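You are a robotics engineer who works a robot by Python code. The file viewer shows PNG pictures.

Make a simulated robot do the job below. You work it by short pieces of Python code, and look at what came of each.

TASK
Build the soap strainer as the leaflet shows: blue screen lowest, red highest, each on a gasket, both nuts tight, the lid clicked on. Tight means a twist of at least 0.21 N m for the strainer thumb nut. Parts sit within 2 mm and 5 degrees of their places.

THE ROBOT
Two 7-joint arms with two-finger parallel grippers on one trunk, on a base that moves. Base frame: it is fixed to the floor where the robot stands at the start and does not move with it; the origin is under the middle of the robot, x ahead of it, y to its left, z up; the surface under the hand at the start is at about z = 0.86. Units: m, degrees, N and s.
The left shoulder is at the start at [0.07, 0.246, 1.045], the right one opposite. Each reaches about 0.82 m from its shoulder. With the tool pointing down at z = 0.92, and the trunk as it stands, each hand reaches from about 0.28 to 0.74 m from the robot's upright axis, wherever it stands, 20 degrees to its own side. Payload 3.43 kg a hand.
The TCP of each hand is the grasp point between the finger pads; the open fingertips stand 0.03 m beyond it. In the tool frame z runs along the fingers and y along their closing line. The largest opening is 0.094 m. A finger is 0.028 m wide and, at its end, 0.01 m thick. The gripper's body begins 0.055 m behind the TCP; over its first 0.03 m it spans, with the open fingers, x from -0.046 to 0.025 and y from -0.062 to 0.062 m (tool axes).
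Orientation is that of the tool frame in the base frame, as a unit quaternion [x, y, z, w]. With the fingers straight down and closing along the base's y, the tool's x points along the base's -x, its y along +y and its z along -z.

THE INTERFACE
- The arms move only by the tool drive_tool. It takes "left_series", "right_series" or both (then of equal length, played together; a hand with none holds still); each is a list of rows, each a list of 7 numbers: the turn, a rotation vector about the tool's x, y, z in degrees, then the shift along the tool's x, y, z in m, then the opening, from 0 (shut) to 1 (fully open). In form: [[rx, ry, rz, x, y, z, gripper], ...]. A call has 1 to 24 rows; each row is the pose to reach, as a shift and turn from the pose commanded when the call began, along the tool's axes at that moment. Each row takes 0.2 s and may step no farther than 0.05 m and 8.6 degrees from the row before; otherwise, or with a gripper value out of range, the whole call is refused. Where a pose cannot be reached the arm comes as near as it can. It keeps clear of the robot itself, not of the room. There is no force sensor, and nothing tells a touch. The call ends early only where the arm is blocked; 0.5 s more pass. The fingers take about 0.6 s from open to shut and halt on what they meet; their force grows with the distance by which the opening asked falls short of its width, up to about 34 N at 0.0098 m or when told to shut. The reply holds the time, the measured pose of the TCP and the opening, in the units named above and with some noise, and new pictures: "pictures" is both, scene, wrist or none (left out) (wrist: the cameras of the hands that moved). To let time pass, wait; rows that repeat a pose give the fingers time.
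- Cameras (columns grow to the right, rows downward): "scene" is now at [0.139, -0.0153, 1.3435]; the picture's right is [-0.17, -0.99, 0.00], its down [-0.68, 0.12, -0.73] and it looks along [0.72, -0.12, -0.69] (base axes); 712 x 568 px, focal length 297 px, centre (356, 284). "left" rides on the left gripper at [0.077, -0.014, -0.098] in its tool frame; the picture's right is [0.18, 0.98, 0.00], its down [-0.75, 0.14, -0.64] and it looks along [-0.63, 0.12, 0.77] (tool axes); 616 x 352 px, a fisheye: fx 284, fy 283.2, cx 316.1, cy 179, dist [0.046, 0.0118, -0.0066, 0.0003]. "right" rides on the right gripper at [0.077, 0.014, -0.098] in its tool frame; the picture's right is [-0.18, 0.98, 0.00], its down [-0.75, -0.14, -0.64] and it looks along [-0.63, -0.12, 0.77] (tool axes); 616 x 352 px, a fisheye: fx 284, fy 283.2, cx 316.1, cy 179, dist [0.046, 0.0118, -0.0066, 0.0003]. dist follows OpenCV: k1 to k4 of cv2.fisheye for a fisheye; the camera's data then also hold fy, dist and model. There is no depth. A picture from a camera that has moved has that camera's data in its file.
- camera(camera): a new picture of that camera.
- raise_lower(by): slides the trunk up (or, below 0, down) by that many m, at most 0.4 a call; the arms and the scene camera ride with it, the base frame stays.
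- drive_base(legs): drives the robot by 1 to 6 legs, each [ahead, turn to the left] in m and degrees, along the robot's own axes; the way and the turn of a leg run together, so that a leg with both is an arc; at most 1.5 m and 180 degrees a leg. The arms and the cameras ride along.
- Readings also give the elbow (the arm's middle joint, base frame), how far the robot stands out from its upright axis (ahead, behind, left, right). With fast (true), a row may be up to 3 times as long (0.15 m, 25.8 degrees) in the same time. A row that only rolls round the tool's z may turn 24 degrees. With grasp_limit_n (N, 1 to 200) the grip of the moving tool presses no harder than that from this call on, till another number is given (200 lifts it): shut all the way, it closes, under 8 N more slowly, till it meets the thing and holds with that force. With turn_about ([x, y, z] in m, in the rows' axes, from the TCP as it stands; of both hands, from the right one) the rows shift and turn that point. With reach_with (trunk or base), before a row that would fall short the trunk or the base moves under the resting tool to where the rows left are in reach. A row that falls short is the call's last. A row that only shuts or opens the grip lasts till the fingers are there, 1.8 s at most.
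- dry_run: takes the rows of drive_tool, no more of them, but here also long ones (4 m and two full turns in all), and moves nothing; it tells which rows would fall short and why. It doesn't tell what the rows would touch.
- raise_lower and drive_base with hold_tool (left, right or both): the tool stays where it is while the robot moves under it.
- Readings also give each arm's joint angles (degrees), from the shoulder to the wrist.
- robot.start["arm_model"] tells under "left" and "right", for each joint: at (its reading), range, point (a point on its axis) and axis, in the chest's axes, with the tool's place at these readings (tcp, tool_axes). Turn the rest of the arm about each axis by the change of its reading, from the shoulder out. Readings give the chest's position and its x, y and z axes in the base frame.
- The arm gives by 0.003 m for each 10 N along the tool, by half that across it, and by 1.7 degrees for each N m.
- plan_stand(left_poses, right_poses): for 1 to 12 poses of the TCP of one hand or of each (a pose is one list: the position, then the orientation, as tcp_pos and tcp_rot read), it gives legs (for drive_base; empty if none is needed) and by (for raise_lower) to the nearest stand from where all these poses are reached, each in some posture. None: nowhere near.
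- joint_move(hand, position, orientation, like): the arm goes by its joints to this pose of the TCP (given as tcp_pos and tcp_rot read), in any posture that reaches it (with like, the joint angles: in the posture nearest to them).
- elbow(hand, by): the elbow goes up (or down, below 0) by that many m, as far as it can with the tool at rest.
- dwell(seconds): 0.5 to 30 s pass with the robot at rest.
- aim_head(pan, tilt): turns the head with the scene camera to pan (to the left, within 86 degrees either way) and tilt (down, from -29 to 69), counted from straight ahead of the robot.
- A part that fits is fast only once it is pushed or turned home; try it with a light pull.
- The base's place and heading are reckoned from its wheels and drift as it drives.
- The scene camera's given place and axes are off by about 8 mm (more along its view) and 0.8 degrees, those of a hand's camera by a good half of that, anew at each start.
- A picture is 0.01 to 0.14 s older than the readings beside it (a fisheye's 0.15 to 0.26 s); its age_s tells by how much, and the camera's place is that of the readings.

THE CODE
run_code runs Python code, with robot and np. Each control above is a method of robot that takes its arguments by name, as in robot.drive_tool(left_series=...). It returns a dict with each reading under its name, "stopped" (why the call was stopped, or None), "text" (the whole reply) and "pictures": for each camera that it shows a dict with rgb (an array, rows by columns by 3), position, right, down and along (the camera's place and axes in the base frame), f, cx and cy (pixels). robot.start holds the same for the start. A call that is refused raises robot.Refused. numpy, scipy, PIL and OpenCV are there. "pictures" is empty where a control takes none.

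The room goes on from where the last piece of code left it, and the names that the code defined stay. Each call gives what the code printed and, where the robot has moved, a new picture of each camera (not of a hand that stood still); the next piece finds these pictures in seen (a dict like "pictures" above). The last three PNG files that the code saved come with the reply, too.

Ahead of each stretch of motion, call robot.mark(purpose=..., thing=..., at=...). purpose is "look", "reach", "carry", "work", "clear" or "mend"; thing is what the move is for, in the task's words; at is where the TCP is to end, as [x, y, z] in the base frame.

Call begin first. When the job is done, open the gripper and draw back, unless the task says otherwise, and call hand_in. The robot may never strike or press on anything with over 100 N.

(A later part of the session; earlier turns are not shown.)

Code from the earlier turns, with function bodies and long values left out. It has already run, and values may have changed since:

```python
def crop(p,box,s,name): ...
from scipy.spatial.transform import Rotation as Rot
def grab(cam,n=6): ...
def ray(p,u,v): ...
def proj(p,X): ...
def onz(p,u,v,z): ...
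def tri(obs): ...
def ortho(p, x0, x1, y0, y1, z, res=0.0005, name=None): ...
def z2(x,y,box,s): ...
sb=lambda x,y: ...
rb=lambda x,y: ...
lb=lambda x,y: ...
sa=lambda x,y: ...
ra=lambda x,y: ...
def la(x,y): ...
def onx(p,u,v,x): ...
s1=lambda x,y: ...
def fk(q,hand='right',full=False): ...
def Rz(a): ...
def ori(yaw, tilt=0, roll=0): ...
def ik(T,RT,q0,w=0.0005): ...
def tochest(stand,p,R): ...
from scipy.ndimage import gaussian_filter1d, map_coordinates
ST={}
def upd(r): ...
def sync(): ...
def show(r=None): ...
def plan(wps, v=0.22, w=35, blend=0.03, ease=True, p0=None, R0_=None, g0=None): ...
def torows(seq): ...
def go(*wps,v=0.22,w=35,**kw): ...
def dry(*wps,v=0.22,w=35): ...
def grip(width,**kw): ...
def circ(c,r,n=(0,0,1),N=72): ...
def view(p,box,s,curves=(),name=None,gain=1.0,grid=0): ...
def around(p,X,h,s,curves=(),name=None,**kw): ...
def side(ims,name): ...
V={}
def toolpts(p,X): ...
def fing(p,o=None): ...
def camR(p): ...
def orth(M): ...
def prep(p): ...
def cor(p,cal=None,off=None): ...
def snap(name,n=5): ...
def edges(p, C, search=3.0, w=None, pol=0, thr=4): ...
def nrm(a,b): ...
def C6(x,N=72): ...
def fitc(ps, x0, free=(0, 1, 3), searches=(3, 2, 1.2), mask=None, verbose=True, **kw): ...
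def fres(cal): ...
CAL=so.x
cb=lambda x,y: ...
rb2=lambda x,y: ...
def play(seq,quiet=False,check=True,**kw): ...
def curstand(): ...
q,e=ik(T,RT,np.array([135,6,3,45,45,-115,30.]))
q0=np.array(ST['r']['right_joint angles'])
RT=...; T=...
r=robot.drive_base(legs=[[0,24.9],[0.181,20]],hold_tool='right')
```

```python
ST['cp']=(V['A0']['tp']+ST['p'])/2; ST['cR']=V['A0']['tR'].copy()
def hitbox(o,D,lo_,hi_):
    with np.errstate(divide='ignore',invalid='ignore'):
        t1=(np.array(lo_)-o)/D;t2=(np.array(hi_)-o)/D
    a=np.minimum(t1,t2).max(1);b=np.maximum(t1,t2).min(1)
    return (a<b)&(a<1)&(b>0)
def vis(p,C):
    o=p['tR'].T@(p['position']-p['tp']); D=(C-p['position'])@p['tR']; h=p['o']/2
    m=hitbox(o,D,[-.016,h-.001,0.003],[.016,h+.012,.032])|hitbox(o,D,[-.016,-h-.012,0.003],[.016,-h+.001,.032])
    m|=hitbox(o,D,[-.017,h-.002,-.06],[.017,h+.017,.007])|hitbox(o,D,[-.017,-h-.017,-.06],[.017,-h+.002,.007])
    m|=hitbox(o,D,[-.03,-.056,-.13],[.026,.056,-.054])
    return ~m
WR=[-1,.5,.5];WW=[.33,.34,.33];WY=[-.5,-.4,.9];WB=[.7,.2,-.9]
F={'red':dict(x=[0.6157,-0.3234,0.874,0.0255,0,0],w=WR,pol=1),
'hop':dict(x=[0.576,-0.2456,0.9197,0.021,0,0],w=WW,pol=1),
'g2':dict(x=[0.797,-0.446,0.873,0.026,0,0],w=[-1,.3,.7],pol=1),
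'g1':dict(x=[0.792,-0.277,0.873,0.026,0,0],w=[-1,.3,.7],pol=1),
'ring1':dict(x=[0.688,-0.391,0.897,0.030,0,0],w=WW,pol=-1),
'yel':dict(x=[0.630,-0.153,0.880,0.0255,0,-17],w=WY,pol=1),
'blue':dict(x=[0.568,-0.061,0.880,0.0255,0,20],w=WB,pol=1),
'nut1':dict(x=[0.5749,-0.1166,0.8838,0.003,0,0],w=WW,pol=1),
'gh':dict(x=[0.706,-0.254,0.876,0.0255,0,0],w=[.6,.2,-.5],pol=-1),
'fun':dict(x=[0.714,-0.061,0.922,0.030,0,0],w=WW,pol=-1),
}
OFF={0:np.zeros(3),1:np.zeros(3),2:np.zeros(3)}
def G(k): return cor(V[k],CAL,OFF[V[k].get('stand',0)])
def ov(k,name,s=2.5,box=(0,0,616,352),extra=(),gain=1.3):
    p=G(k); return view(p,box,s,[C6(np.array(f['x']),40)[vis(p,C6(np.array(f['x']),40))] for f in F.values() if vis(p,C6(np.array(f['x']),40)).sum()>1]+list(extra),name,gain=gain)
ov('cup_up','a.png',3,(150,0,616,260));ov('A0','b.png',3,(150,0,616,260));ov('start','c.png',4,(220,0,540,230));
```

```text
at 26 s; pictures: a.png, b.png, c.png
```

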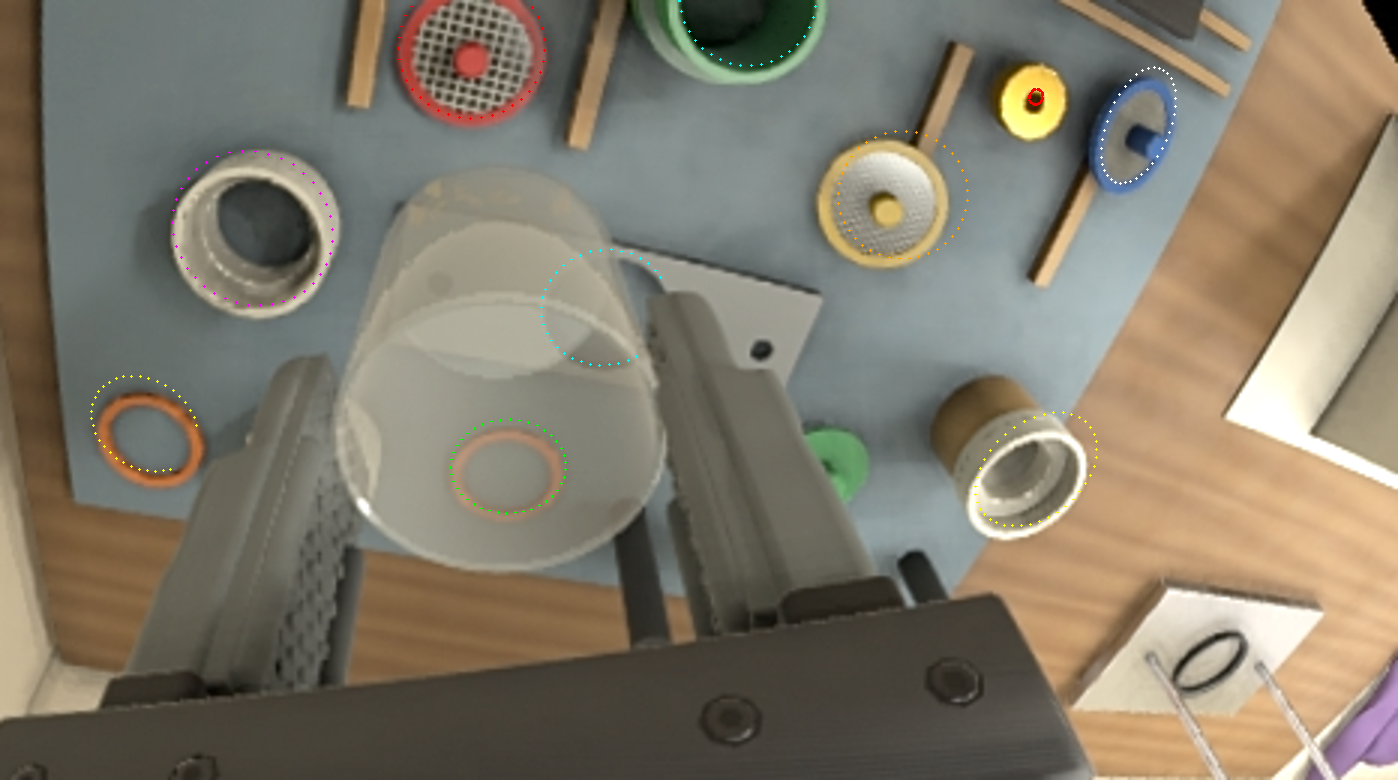

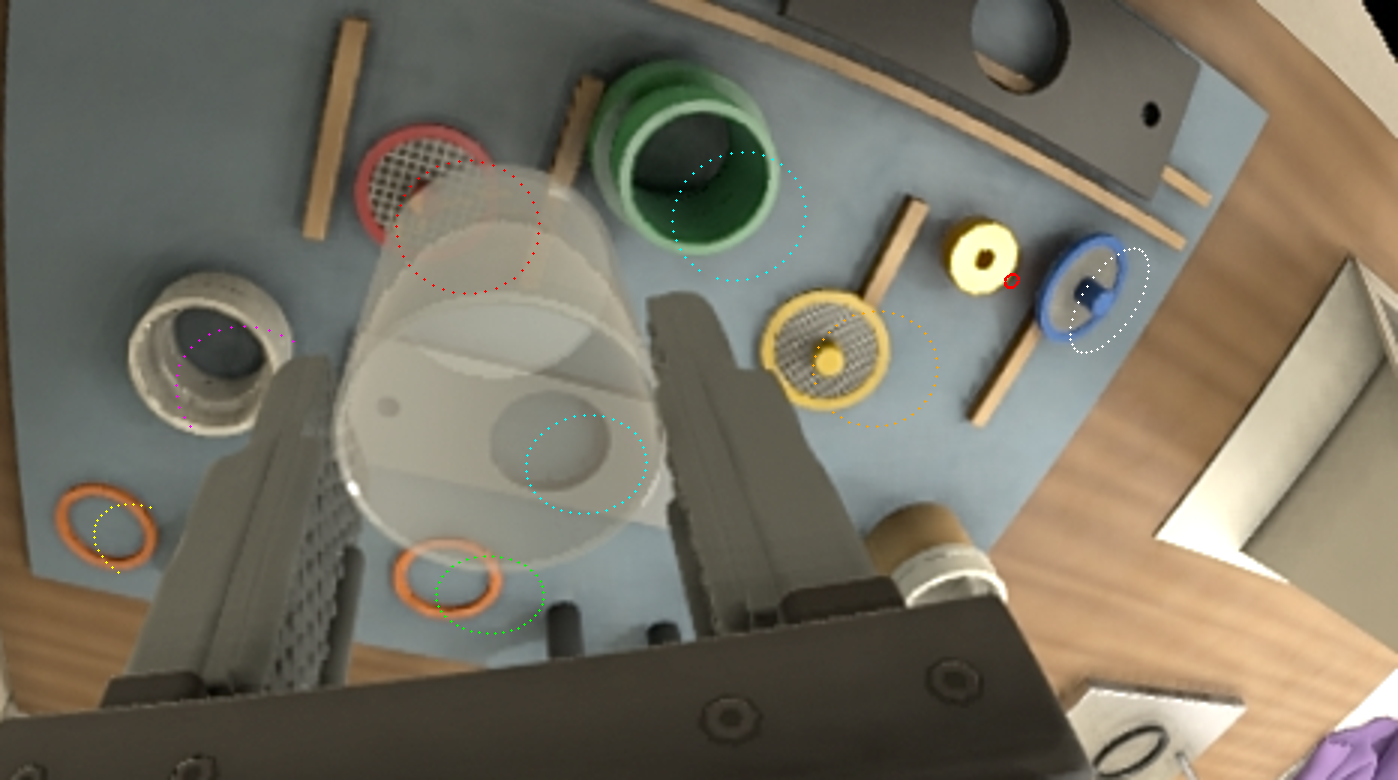

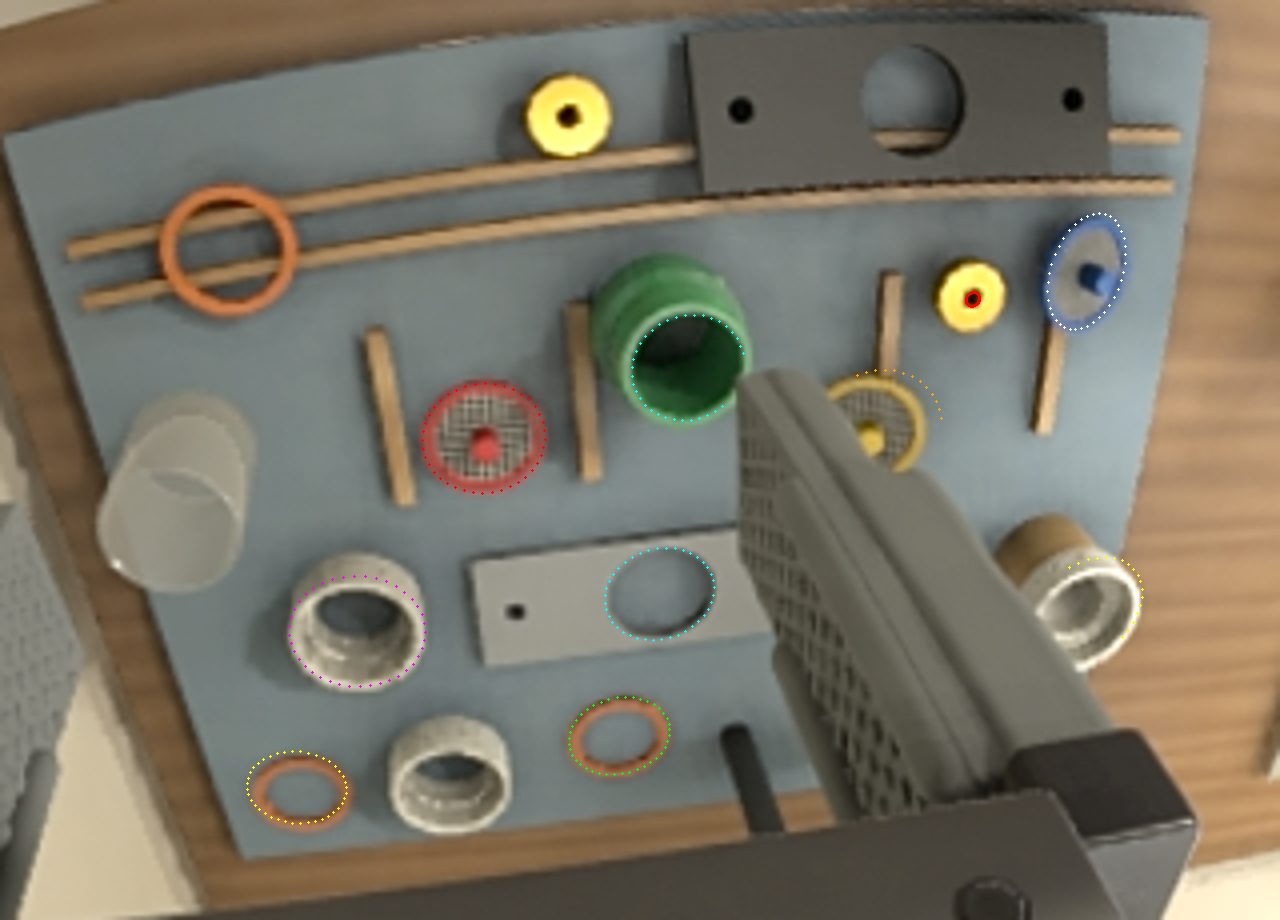

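```python
from scipy.sparse import lil_matrix
from scipy.ndimage import spline_filter
def edges(p,C,search=3.0,w=None,pol=0,thr=4):
    uv=proj(p,C); t=np.gradient(uv,axis=0); t/=np.linalg.norm(t,axis=1)[:,None]+1e-12; n=np.stack([t[:,1],-t[:,0]],1)
    if np.mean(np.sum((uv-uv.mean(0))*n,1))<0: n=-n
    s=np.arange(-search-0.5,search+0.51,0.1)
    X=uv[:,None,:]+s[None,:,None]*n[:,None,:]
    I=np.stack([map_coordinates(p['spl'][c],[X[...,1],X[...,0]],order=3,mode='nearest',prefilter=False) for c in range(3)],-1)
    G_=(I[:,10:]-I[:,:-10]); s2=s[5:-5]
    g=np.linalg.norm(G_,axis=2) if w is None else (G_@np.array(w,float))*(pol if pol else 1)
    if w is not None and not pol: g=np.abs(g)
    j=g.argmax(1); gm=g.max(1)
    ok=(j>0)&(j<len(s2)-1)&(gm>thr)&(uv[:,0]>3)&(uv[:,0]<p['rgb'].shape[1]-4)&(uv[:,1]>3)&(uv[:,1]<p['rgb'].shape[0]-4)
    return uv+s2[j][:,None]*n,n,ok
_prep=prep
def addspl(p): p['spl']=[spline_filter(p['f32'][...,c]).astype(np.float32) for c in range(3)]
def prep(p): _prep(p); addspl(p)
for k in V: addspl(V[k])
a,b=V['cup_up4'],V['A0']
dy=Rot.from_matrix(a['tR']@b['tR'].T).as_rotvec(degrees=True)[2]
OFF[2]=np.r_[(a['tp']-(Rz(dy)@(b['tp']-[0.7,0,0])+[0.7,0,0]))[:2],dy]; print(OFF)
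for k in ('cup_up3','cup_up4'): V[k]['stand']=1
V['cup_up2']['stand']=0
F['yel']['x'][:2]=[0.632,-0.160]; F['g2']['x'][:2]=[0.806,-0.447];F['fun']['x'][:2]=[0.722,-0.066];F['ring1']['x'][:3]=[0.692,-0.391,0.9]
KS=['start','cup_pre','cup_at','cup_up','cup_up3','A0']
for n,f in F.items():
    print(n,end=' ')
    fr=(0,1,2,3,4,5) if n in('yel','blue') else (0,1,2,3)
    f['x']=fitc([G(k) for k in KS],f['x'],free=fr,searches=(2,1.5,1.2) if n=='nut1' else (4,3,2,1.5),mask=vis,w=f['w'],pol=f['pol'])
ov('cup_up','a.png',3,(150,0,616,260));ov('A0','b.png',3,(150,0,616,260));ov('cup_at','c.png',4,(300,0,616,230));
```

```text
{0: array([0., 0., 0.]), 1: array([0., 0., 0.]), 2: array([0.0034, 0.0233, 1.7288])}
red [ 0.6179 -0.3228  0.872   0.0259  0.      0.    ] n 309 med 0.48 inl 0.51
hop [ 0.5761 -0.2463  0.9204  0.0209  0.      0.    ] n 248 med 0.28 inl 0.68
g2 [ 0.8157 -0.4481  0.86    0.0275  0.      0.    ] n 228 med 0.3 inl 0.78
g1 [ 0.8067 -0.2753  0.859   0.0269  0.      0.    ] n 241 med 0.2 inl 0.83
ring1 [ 0.6966 -0.3934  0.889   0.0304  0.      0.    ] n 244 med 0.24 inl 0.78
yel [  0.6366  -0.1573   0.8748   0.0262  -2.4192 -11.1861] n 237 med 0.34 inl 0.62
blue [ 0.5725 -0.0557  0.8716  0.0261 -0.5316 12.4075] n 220 med 0.21 inl 0.74
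nut1 [ 0.575  -0.1178  0.8852  0.0042  0.      0.    ] n 239 med 0.35 inl 0.58
gh [ 0.7125 -0.2455  0.8668  0.0311  0.      0.    ] n 59 med 0.35 inl 0.58
fun [ 0.7247 -0.0567  0.9175  0.0297  0.      0.    ] n 156 med 0.2 inl 0.72
at 26 s; pictures: a.png, b.png, c.png
```

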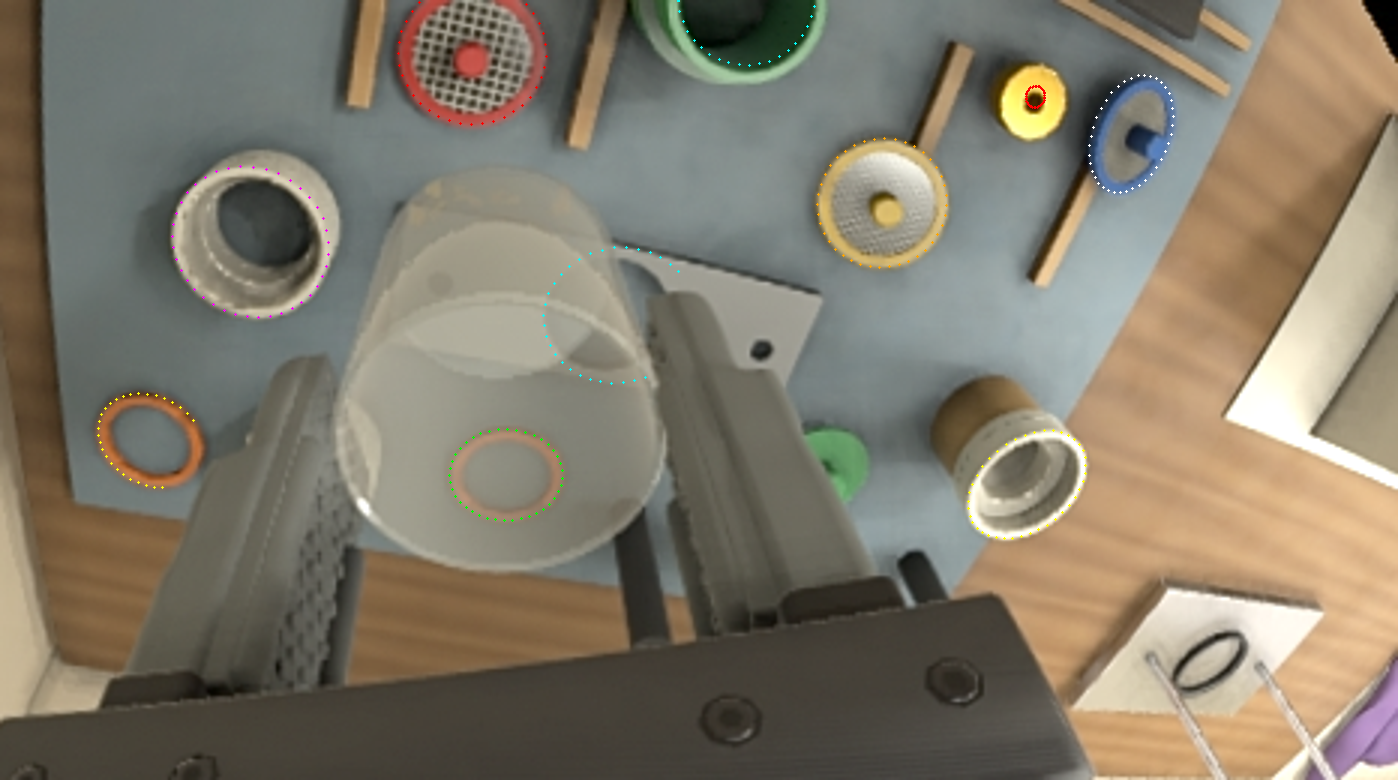

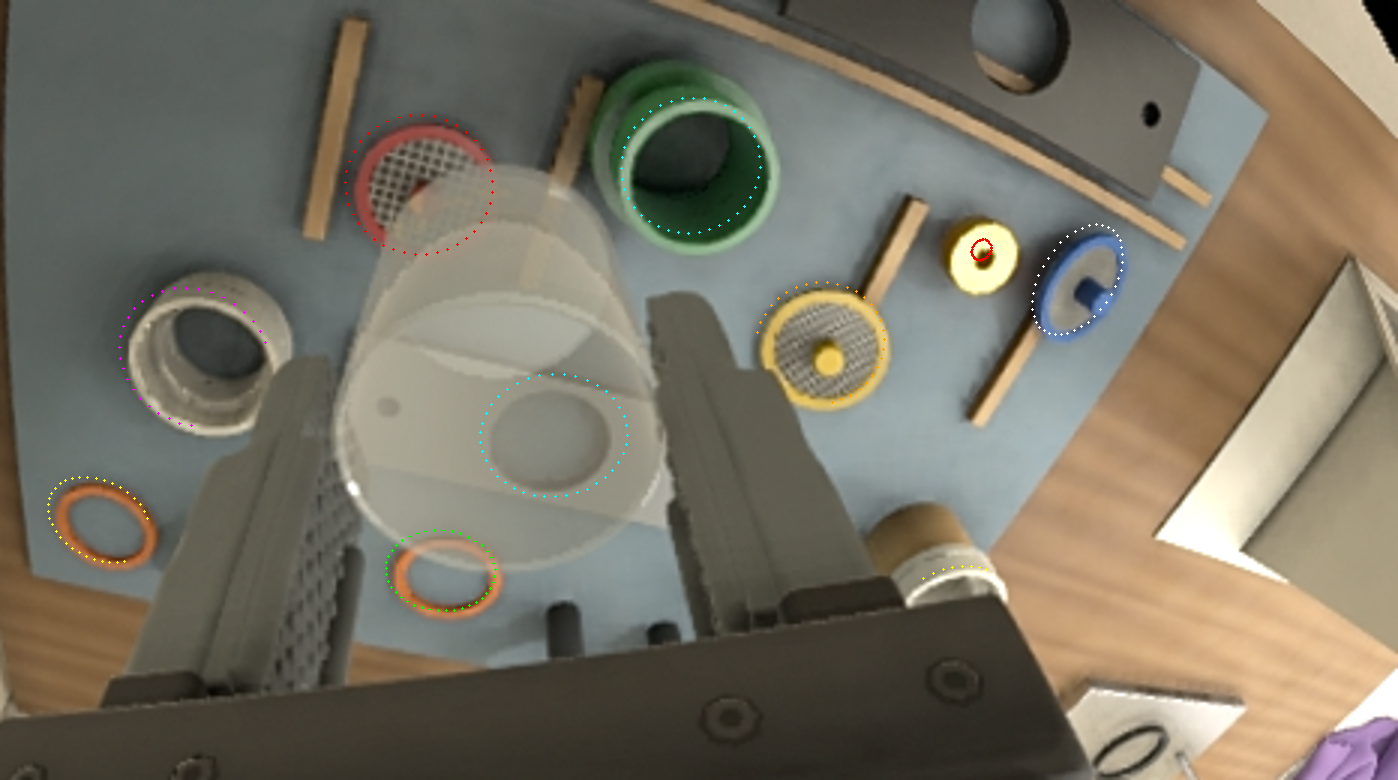

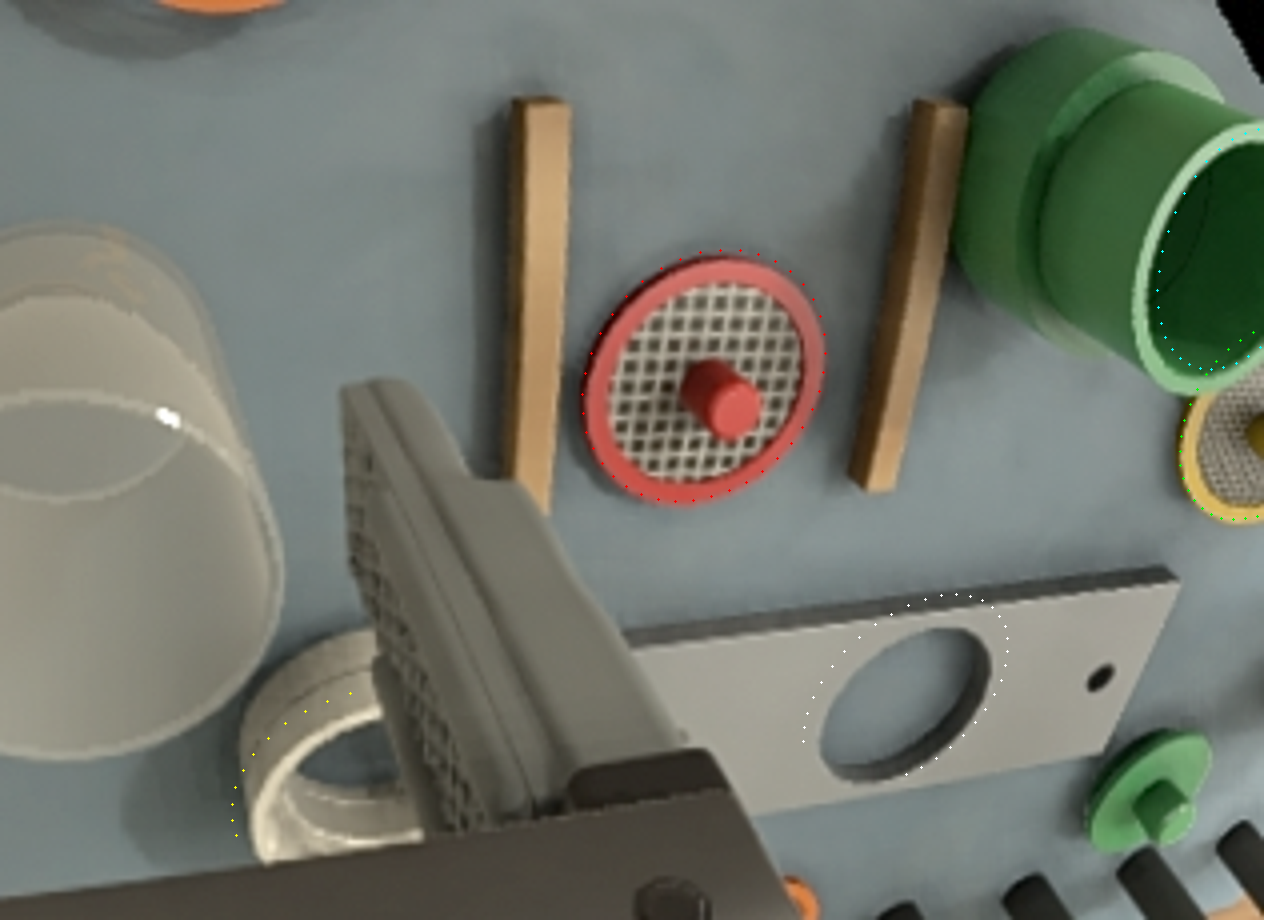

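```python
JIT={}
def G(k,cal=None,off=None,jit=None):
    p=V[k]; q=cor(p,CAL if cal is None else cal,OFF[p.get('stand',0)] if off is None else off)
    j=JIT.get(k) if jit is None else jit
    if j is not None:
        Rj=Rot.from_rotvec(j[3:],degrees=True).as_matrix()
        q['position']=Rj@(q['position']-q['tp'])+q['tp']+j[:3]; q['tp']=q['tp']+j[:3]; q['tR']=Rj@q['tR']
        for a in('right','down','along'): q[a]=Rj@q[a]
    return q
VORD=list(V.keys())
def alive(f,k):
    ks=list(V.keys()); i=ks.index(k)
    return ('t0' not in f or i>=ks.index(f['t0'])) and ('t1' not in f or i<=ks.index(f['t1'])) and k not in f.get('no',()) and ('only' not in f or k in f['only'])
def curve(f,x): return f['fn'](x) if 'fn' in f else C6(x,48)
def BA(KS,names,searches=(2,1.2),fixstand=0,fixcal=False,sj=0.0007,ties=(),PT=(),verbose=True,wf=0.8):
    global CAL
    stands=sorted({V[k].get('stand',0) for k in KS}-{fixstand})
    for s in searches:
        obs=[]
        for k in KS:
            p=G(k)
            for n in names:
                f=F[n]
                if not alive(f,k): continue
                C=curve(f,np.array(f['x'])); m=vis(p,C)
                if 'mask' in f: m&=f['mask'](p,C)
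                if ((C-p['position'])@p['along']).min()<0.01 or m.sum()<12: continue
                e,nn,ok=edges(p,C,s,w=f['w'],pol=f['pol'],thr=f.get('thr',5)); ok&=m
                if ok.sum()>=12:
                    L=np.linalg.norm(np.diff(proj(p,C),axis=0),axis=1).mean()
                    obs.append((k,n,e[ok],nn[ok],ok,min(1,np.sqrt(L/3))*f.get('wt',1)))
        ix={};x0=[];sc=[]
        def add(key,v,s_): ix[key]=slice(len(x0),len(x0)+len(v)); x0.extend(v); sc.extend(s_)
        add('cal',CAL,[1e-3]*3+[.2]*3)
        for st in stands: add(('o',st),OFF[st],[1e-3,1e-3,.2])
        for k in KS: add(('j',k),JIT.get(k,np.zeros(6)),[1e-3]*3+[.2]*3)
        for n in names: add(('f',n),F[n]['x'],F[n].get('sc',[1e-3]*4+[2,2]))
        x0=np.array(x0);sc=np.array(sc); cal0=CAL.copy()
        def cam(x,k):
            st=V[k].get('stand',0); return G(k,x[ix['cal']],x[ix[('o',st)]] if st in stands else OFF[st],x[ix[('j',k)]])
        blocks=[]
        def res(d,W=None,keep=False):
            x=x0+d*sc; cams={k:cam(x,k) for k in KS}; cv={n:curve(F[n],x[ix[('f',n)]]) for n in names}; R=[];dep=[]
            for i,(k,n,e,nn,ok,wt) in enumerate(obs):
                r_=np.sum((proj(cams[k],cv[n][ok])-e)*nn,1)
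                R.append(r_ if W is None else r_*W[i]); dep.append(['cal',('o',V[k].get('stand',0)),('j',k),('f',n)])
            if W is None: return R
            R.append((x[ix['cal']]-cal0)/sc[ix['cal']]*1e3 if fixcal else np.r_[fres(x[ix['cal']])/wf,x[ix['cal']]/([.003]*3+[.35]*3)]); dep.append(['cal'])
            for k in KS: R.append(x[ix[('j',k)]]/([sj]*3+[.04]*3)); dep.append([('j',k)])
            for st in stands: R.append(d[ix[('o',st)]]/20); dep.append([('o',st)])
            for n in names:
                f=F[n]; xx=x[ix[('f',n)]]; R.append(np.r_[d[ix[('f',n)]]/10,[(xx[i]-m)/s_ for i,(m,s_) in f.get('pri',{}).items()]]); dep.append([('f',n)])
            for n1,i1,n2,i2,dv,s_ in ties:
                if n1 in names and n2 in names: R.append([(x[ix[('f',n1)]][i1]-x[ix[('f',n2)]][i2]-dv)/s_]); dep.append([('f',n1),('f',n2)])
            if keep: return R,dep
            return np.concatenate(R)
        d=np.zeros(len(x0))
        for it in range(3):
            r0=res(d); cs=max(0.3,s/3) if it==0 else 0.3 if s<2.1 else 0.6
            W=[o[5]/0.8/np.sqrt(1+(r_/cs)**2) for o,r_ in zip(obs,r0)]
            R,dep=res(d,W,True); S=lil_matrix((sum(len(r_) for r_ in R),len(d)),dtype=int);i=0
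            for r_,dp in zip(R,dep):
                for key in dp:
                    if key in ix: S[i:i+len(r_),ix[key]]=1
                i+=len(r_)
            from scipy.optimize._numdiff import approx_derivative
            J=approx_derivative(lambda z:res(z,W),d,method='2-point',abs_step=1e-3,sparsity=S).toarray()
            H=J.T@J; d=d-np.linalg.solve(H,J.T@np.concatenate(R))
        x=x0+d*sc; CAL=x[ix['cal']]
        for st in stands: OFF[st]=x[ix[('o',st)]]
        for k in KS: JIT[k]=x[ix[('j',k)]]
        for n in names: F[n]['x']=x[ix[('f',n)]]
    sd=np.sqrt(np.diag(np.linalg.inv(H)))*sc; r0=res(d); ST['obs']=[(o[0],o[1],len(r_),np.median(np.abs(r_))) for o,r_ in zip(obs,r0)]
    if verbose:
        print('CAL',CAL,'sd',sd[ix['cal']],'med',np.median(np.abs(np.concatenate(r0))).round(3)); print({s_:OFF[s_] for s_ in stands})
        for k in KS: print(' ',k,'jit mm',(JIT[k][:3]*1000).round(1),JIT[k][3:].round(2),'reading-cam',((V[k]['rp']-V[k]['tp'])*1000).round(1),'cmd-cam',((V[k].get('cp',V[k]['tp'])-V[k]['tp'])*1000).round(1))
        for n in names: print(' ',n,F[n]['x'],'sd mm',(sd[ix[('f',n)]][:3]*1000).round(1),[(k,round(m,2)) for k,n2,c,m in ST['obs'] if n2==n and m>0.45])
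flat={4:(0,.1),5:(0,.1)}
F['gh'].update(x=[0.709,-0.251,0.870,0.0255,0,0],w=WW,pol=1)
F['lid']=dict(x=[0.78,-0.14,0.87,0.024,0,0],w=[.5,-1,.7],pol=1)
F['g3']=dict(x=[0.508,-0.408,0.880,0.026,0,0],w=[-1,.3,.7],pol=1)
for n in F:
    if n not in('yel','blue','g3'): F[n]['pri']=dict(flat)
OFF[2]=OFF[2]+[0.003,0.001,0]
ties=[('g1',2,'g2',2,0,.0003),('g1',2,'red',2,0,.001),('g1',3,'g2',3,0,.0001),('g1',3,'g3',3,0,.0001),('red',3,'yel',3,0,.0002),('red',3,'blue',3,0,.0002)]
KS=['start','cup_pre','cup_at','cup_up','cup_up3','cup_up4','A0']
import time; t=time.time()
BA(KS,[n for n in F if n!='lid'],searches=(3,3,2,1.5,1.2),ties=ties); print(time.time()-t)
ov('cup_up','a.png',3,(150,0,616,260));ov('A0','b.png',3,(150,0,616,260));ov('cup_at','c.png',4,(300,0,616,230));
```

```text
CAL [-0.0013 -0.001  -0.0013 -0.1698 -0.5496 -0.1373] sd [0.0004 0.0004 0.0005 0.1125 0.1241 0.148 ] med 0.107
{1: array([ 0.0004,  0.0001, -0.0903]), 2: array([0.0021, 0.0198, 1.5996])}
  start jit mm [ 0.2  0.4 -0.2] [ 0.01 -0.   -0.  ] reading-cam [ 1.5 -0.3 -1.3] cmd-cam [0. 0. 0.]
  cup_pre jit mm [ 1.  -0.3 -0.7] [-0.02 -0.02  0.01] reading-cam [-0.3 -0.6  0.1] cmd-cam [0. 0. 0.]
  cup_at jit mm [-0.8 -0.3 -0.1] [-0.    0.01  0.  ] reading-cam [ 0.3 -1.6  0.1] cmd-cam [-2.1 -0.8  1.2]
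  cup_up jit mm [-0.4  0.2 -0.3] [ 0.  0. -0.] reading-cam [-0.4 -1.  -0. ] cmd-cam [11.8 26.6 11.5]
  cup_up3 jit mm [0.3 0.2 1.2] [ 0.02  0.   -0.01] reading-cam [ 0.9 -1.1 -0.3] cmd-cam [ 0.6 -0.7  1.6]
  cup_up4 jit mm [-0.3 -0.2  0.1] [-0.    0.01  0.01] reading-cam [ 0.8 -1.  -0.3] cmd-cam [ 0.4 -1.1  2.1]
  A0 jit mm [ 0.  0. -0.] [-0.01  0.01  0.  ] reading-cam [ 1.4 -1.7  1.6] cmd-cam [13.5 18.9  1.2]
  red [ 0.6196 -0.3216  0.8702  0.0258 -0.0107  0.0005] sd mm [0.7 0.6 1.1] []
  hop [ 0.5783 -0.2437  0.9169  0.0213  0.0117 -0.0077] sd mm [0.7 0.6 1. ] []
  g2 [ 0.8087 -0.4432  0.87    0.0264 -0.0265  0.0146] sd mm [1.4 0.9 1.4] [('cup_pre', np.float64(0.5))]
  g1 [ 0.8003 -0.275   0.87    0.0264 -0.0107  0.0046] sd mm [1.4 0.9 1.3] []
  ring1 [ 0.6946 -0.3907  0.895   0.0298  0.0049 -0.0052] sd mm [0.9 0.6 1.2] []
  yel [  0.6368  -0.1571   0.8772   0.0258  -1.0832 -16.3569] sd mm [0.9 0.9 1.2] []
  blue [ 0.5734 -0.0564  0.8763  0.0258  0.5396 13.1952] sd mm [1.1 1.4 1.6] []
  nut1 [ 0.5776 -0.1142  0.8822  0.0043  0.0002  0.    ] sd mm [1.  1.4 1.7] []
  gh [ 0.7098 -0.251   0.8745  0.0253  0.0057 -0.0014] sd mm [1.  0.8 1.2] []
  fun [ 0.7252 -0.0551  0.9187  0.03   -0.0073 -0.0058] sd mm [1.4 1.5 1.4] []
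  g3 [ 0.5174 -0.405   0.8803  0.0264  4.9022  2.7514] sd mm [0.7 0.6 2.2] []
2.5906641483306885
at 26 s; pictures: a.png, b.png, c.png
```

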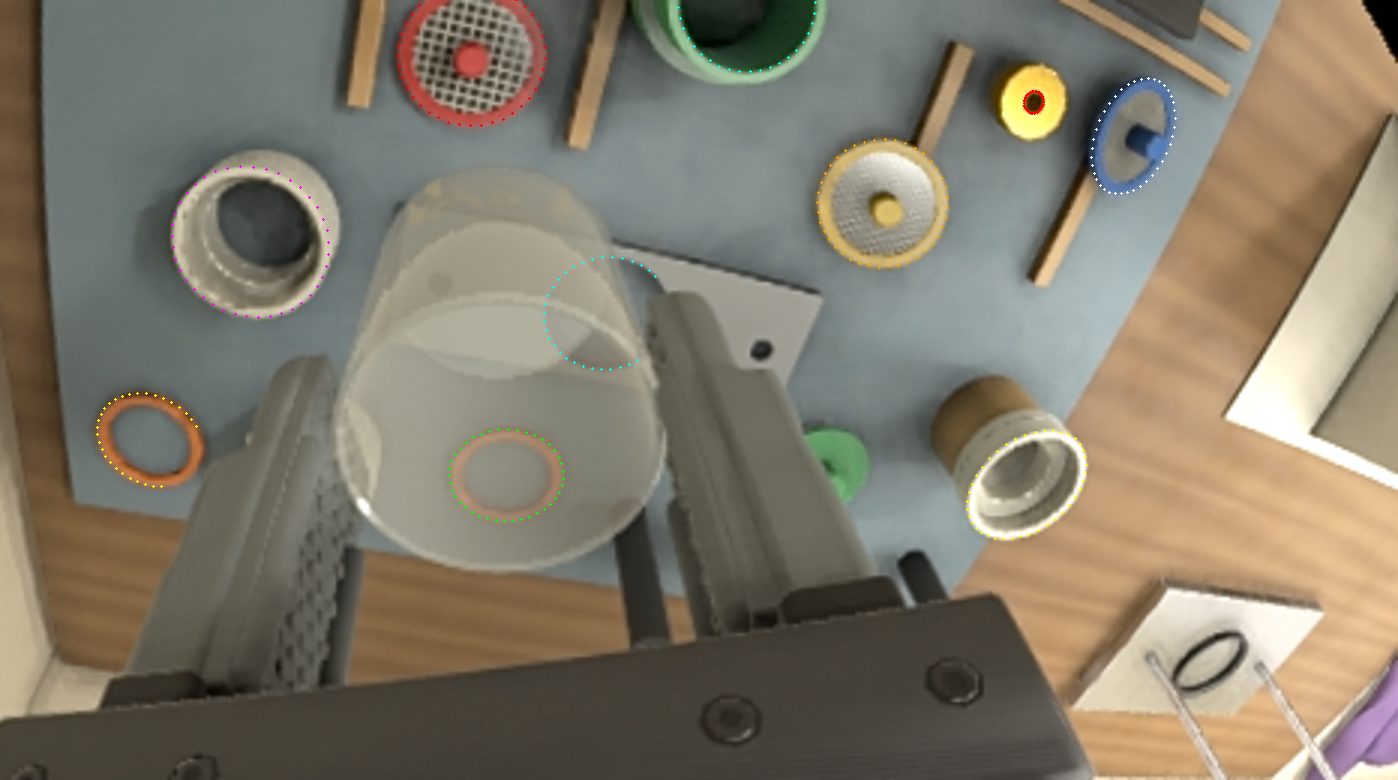

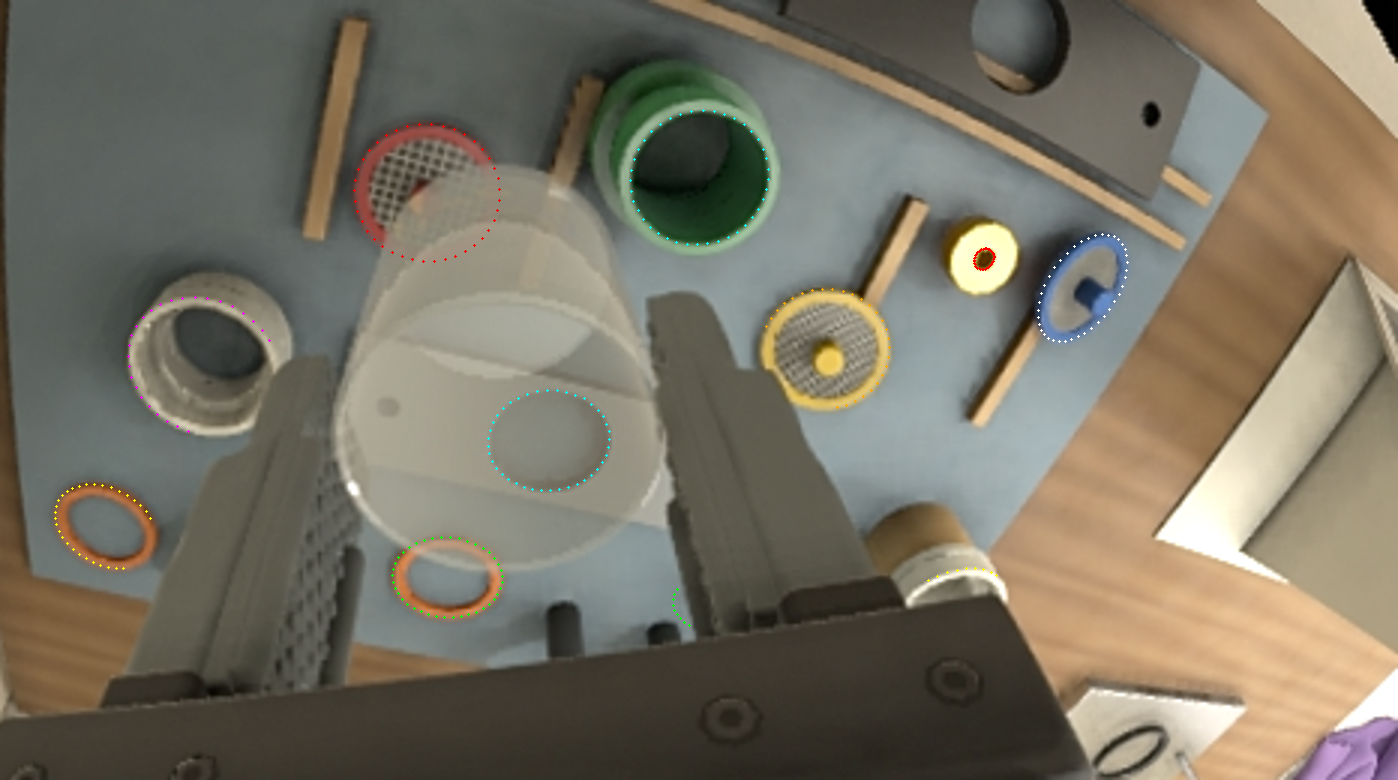

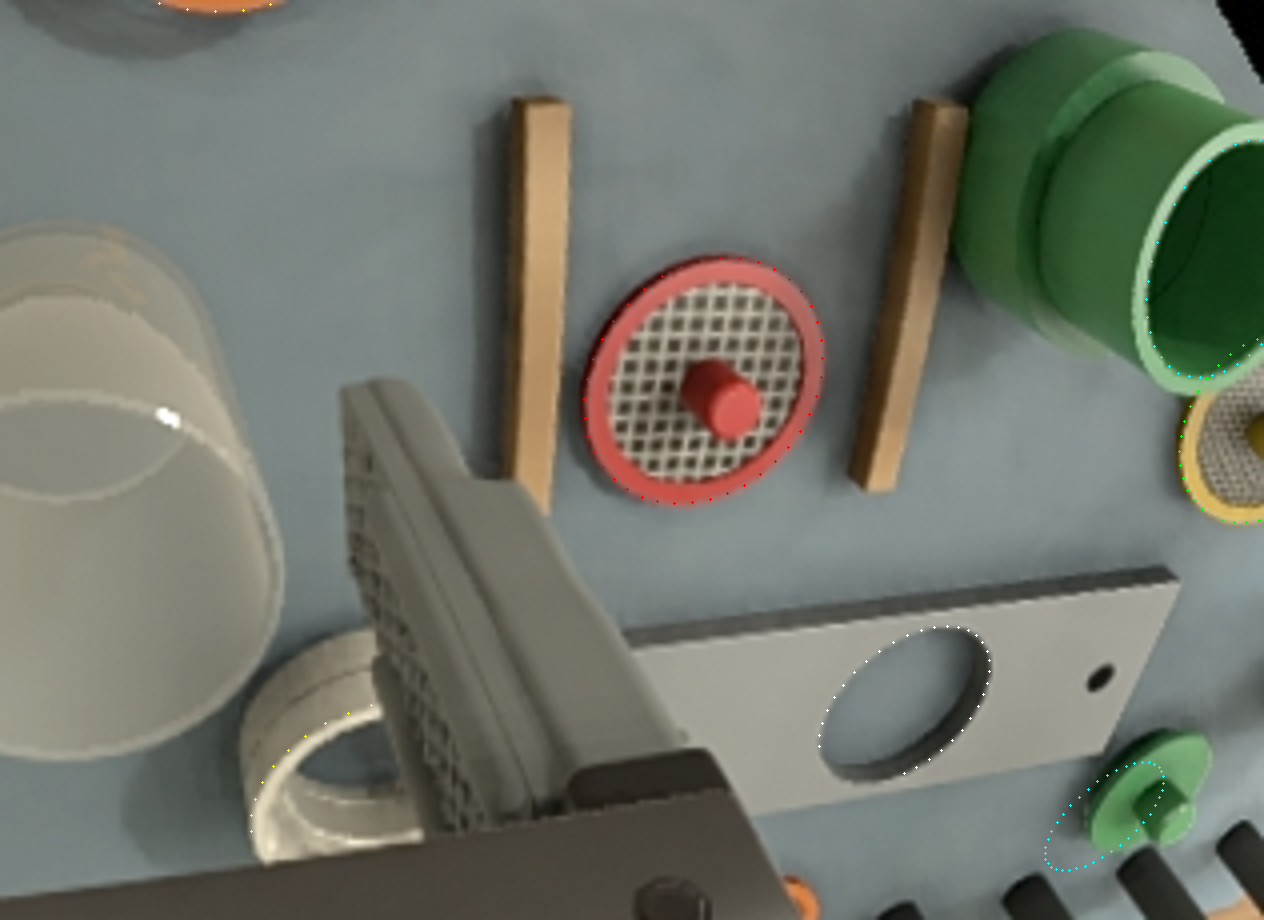

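```python
def app(off,X): return (np.asarray(X,float)-[0.7,0,0])@Rz(off[2]).T+[0.7+off[0],off[1],0]
def inv(off):
    t=-(Rz(-off[2])@[off[0],off[1],0]); return np.array([t[0],t[1],-off[2]])
def comp(a,b):
    t=Rz(a[2])@[b[0],b[1],0]; return np.array([t[0]+a[0],t[1]+a[1],a[2]+b[2]])
def anchor(st):
    iv=inv(OFF[st])
    for s in OFF: OFF[s]=comp(iv,OFF[s])
    for k in JIT: JIT[k]=np.r_[Rz(iv[2])@JIT[k][:3],Rz(iv[2])@JIT[k][3:]]
    for f in F.values():
        x=np.array(f['x'],float); x[:3]=app(iv,x[:3])
        if f.get('yawi'): x[f['yawi']]+=iv[2]
        elif 'fn' not in f or f.get('tilt'): x[4:6]=(Rz(iv[2])@np.r_[x[4:6],0])[:2]
        f['x']=x
    return iv
anchor(2); print(OFF)
a,b=G('start'),G('cup_up')
ra2=lambda x,y:(a,)+z2(x,y,(516,0),5)
ub=lambda x,y:(b,)+z2(x,y,(0,0),2.5)
for n,o in {'rodRb':[ra2(190,876),ub(1335,549)],'rodRt':[ra2(427,1190),ub(1452,760)],'rodLb':[ra2(376,838),ub(1424,555)],'ring':[ra2(290,862),ub(1384,550)],'FR':[ra2(177,793),ub(1347,487)],'FL':[ra2(448,738),ub(1476,509)]}.items(): print(n,tri(o))
S3=grab('scene')
p=G('A0')
xt=fitc(p,np.r_[p['tp']+[0,0,-0.011],0.026],free=(0,1,2),searches=(6,4,2,1.2),thr=2); print('cup top in tool',p['tR'].T@(xt[:3]-p['tp']))
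xt=fitc(p,np.r_[xt[:3],0.027],free=(0,1,2),searches=(4,2,1.2),thr=2); print('cup top in tool r=27',p['tR'].T@(xt[:3]-p['tp']))
view(p,(230,30,410,210),6,[C6(xt),circ(xt[:3]-[0,0,0.07],0.027)],'a.png',gain=1.3)
crop(S3,(290,150,440,260),8,'b.png')
for n in F: print(n,F[n]['x'])
```

```text
{0: array([-0.0026, -0.0198, -1.5996]), 1: array([-0.0022, -0.0197, -1.6899]), 2: array([0., 0., 0.])}
rodRb (array([0.8647, 0.1689, 0.8693]), [array([0.2, 0.5]), array([-0.1, -0.7])])
rodRt (array([0.8693, 0.1739, 1.0696]), [array([-0. , -0.1]), array([-0. ,  0.1])])
rodLb (array([0.8686, 0.3112, 0.8659]), [array([0., 0.]), array([-0., -0.])])
ring (array([0.8624, 0.2343, 0.8725]), [array([-0.3, -0.6]), array([0.2, 0.8])])
FR (array([0.8088, 0.1417, 0.8619]), [array([-0.5, -0.9]), array([0.4, 1.2])])
FL (array([0.8115, 0.3464, 0.8595]), [array([-0.1, -0.2]), array([0.1, 0.3])])
[ 0.5863 -0.3191  1.0567  0.026   0.      0.    ] n 58 med 0.16 inl 0.88
cup top in tool [ 0.0003 -0.0001  0.012 ]
[ 0.5868 -0.3186  1.0551  0.027   0.      0.    ] n 57 med 0.28 inl 0.68
cup top in tool r=27 [-0.0003  0.0001  0.0136]
red [ 0.6081 -0.339   0.8702  0.0258 -0.0107  0.0008]
hop [ 0.5689 -0.26    0.9169  0.0213  0.0115 -0.008 ]
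g2 [ 0.7937 -0.4658  0.87    0.0264 -0.0261  0.0153]
g1 [ 0.7899 -0.2974  0.87    0.0264 -0.0106  0.0048]
ring1 [ 0.681  -0.4101  0.895   0.0298  0.0048 -0.0053]
yel [  0.6298  -0.175    0.8772   0.0258  -1.5393 -16.3203]
blue [ 0.5692 -0.0726  0.8763  0.0258  0.9077 13.175 ]
nut1 [ 0.5719 -0.1305  0.8822  0.0043  0.0002  0.    ]
gh [ 0.7001 -0.2709  0.8745  0.0253  0.0057 -0.0016]
fun [ 0.721  -0.0756  0.9187  0.03   -0.0074 -0.0056]
lid [ 0.7734 -0.1619  0.87    0.024   0.      0.    ]
g3 [ 0.5035 -0.4195  0.8803  0.0264  4.9771  2.6135]
at 26 s; pictures: a.png, b.png
```

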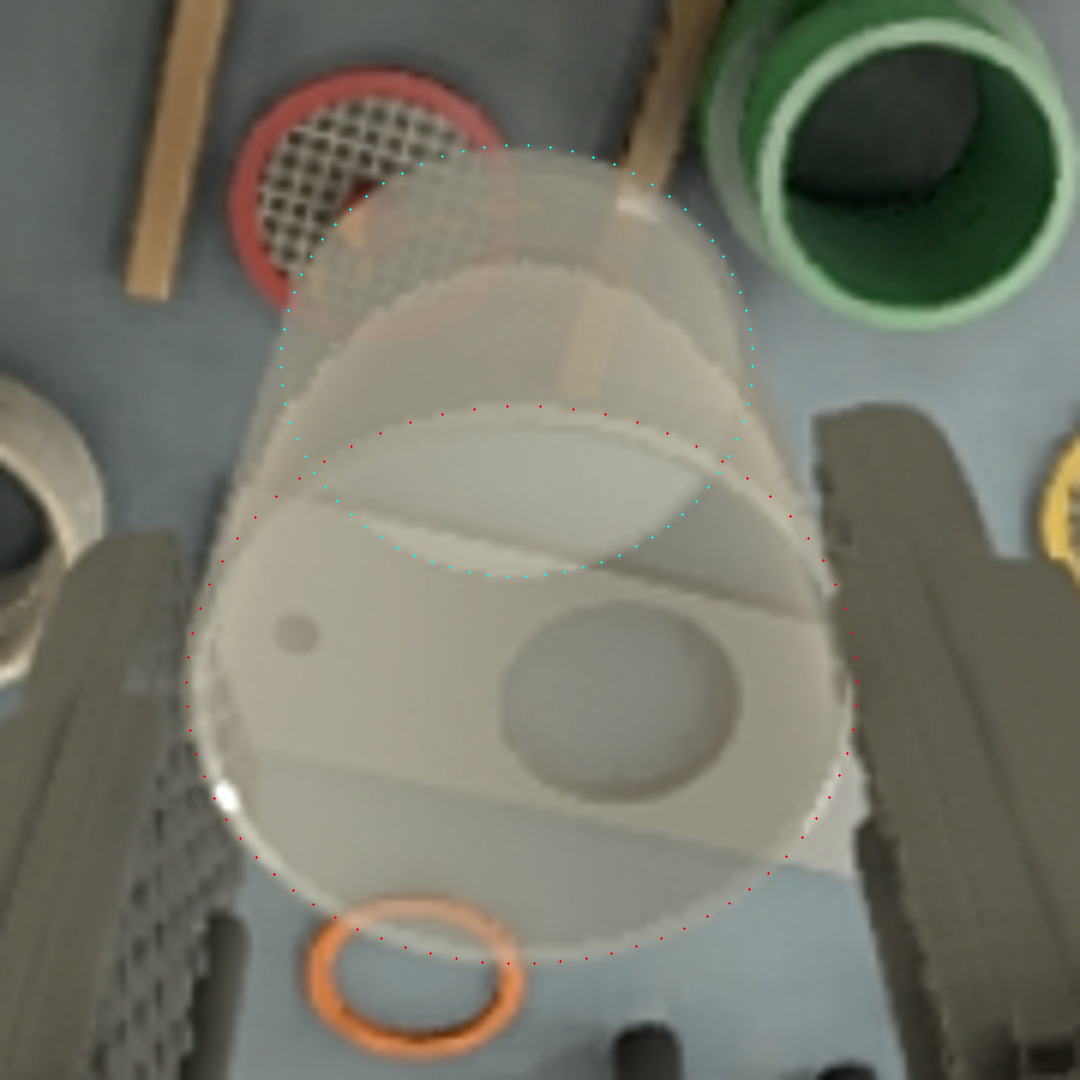

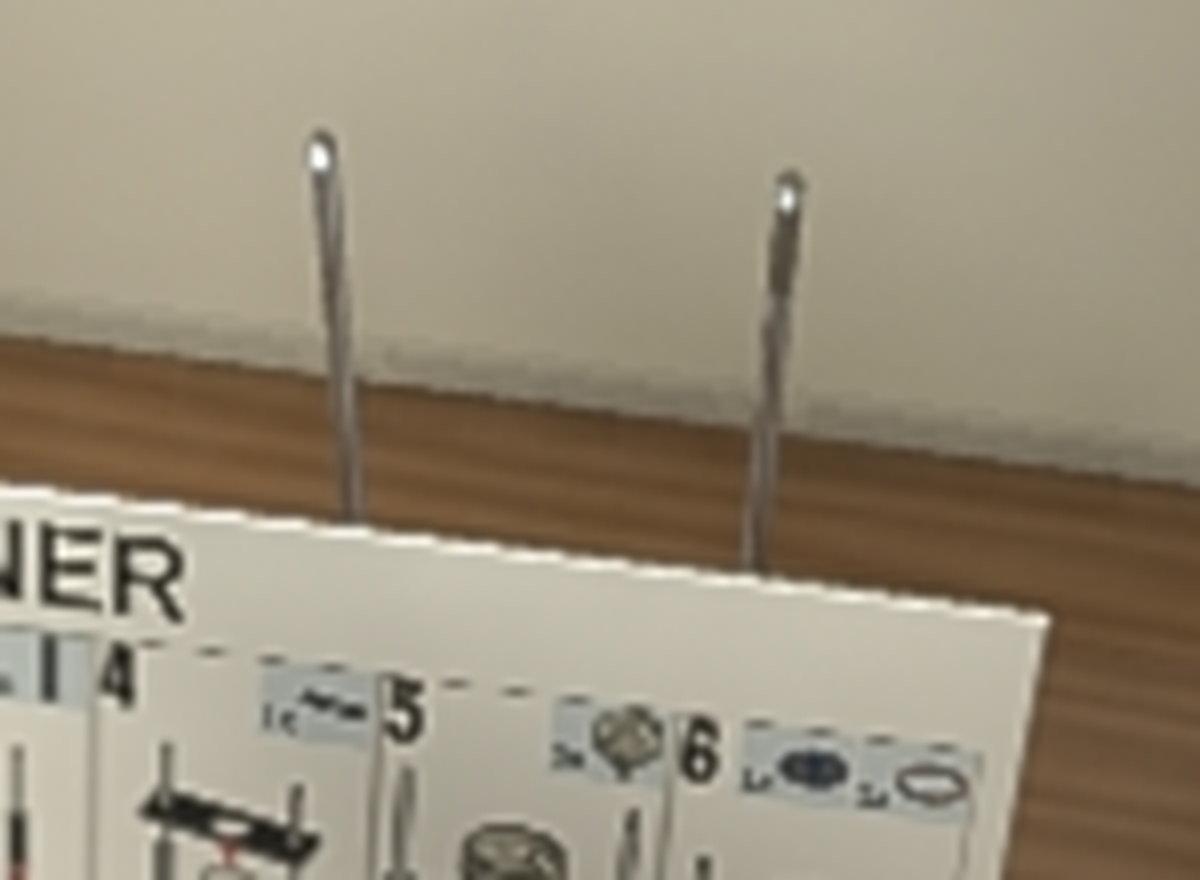

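```python
go(([0.70,-0.12,1.11],ori(40)),([0.785,0.10,1.12],ori(55)),([0.795,0.20,1.12],ori(62)),v=0.25)
p=snap('base1'); crop(p,(0,0,616,352),2.5,'a.png')
```

```text
t 29.3 stopped None tcp [0.7948 0.2005 1.119 ] err mm [-0.2  0.5 -1. ] deg [-0.43  0.27 -0.15] open 0.0539 q [140.6, -12.7, -34.1, 85.3, 55.2, -81.2, -30.1] elbow [0.4809, 0.1377, 1.4077] chest z 1.2043
base1 cam-tcp [0.796  0.2015 1.119 ] vs cmd mm [ 1.   1.5 -1. ] [-0.22  0.29 -0.2 ] vs reading [1.2 1.  0. ]
at 29 s; pictures: scene, right, a.png
```

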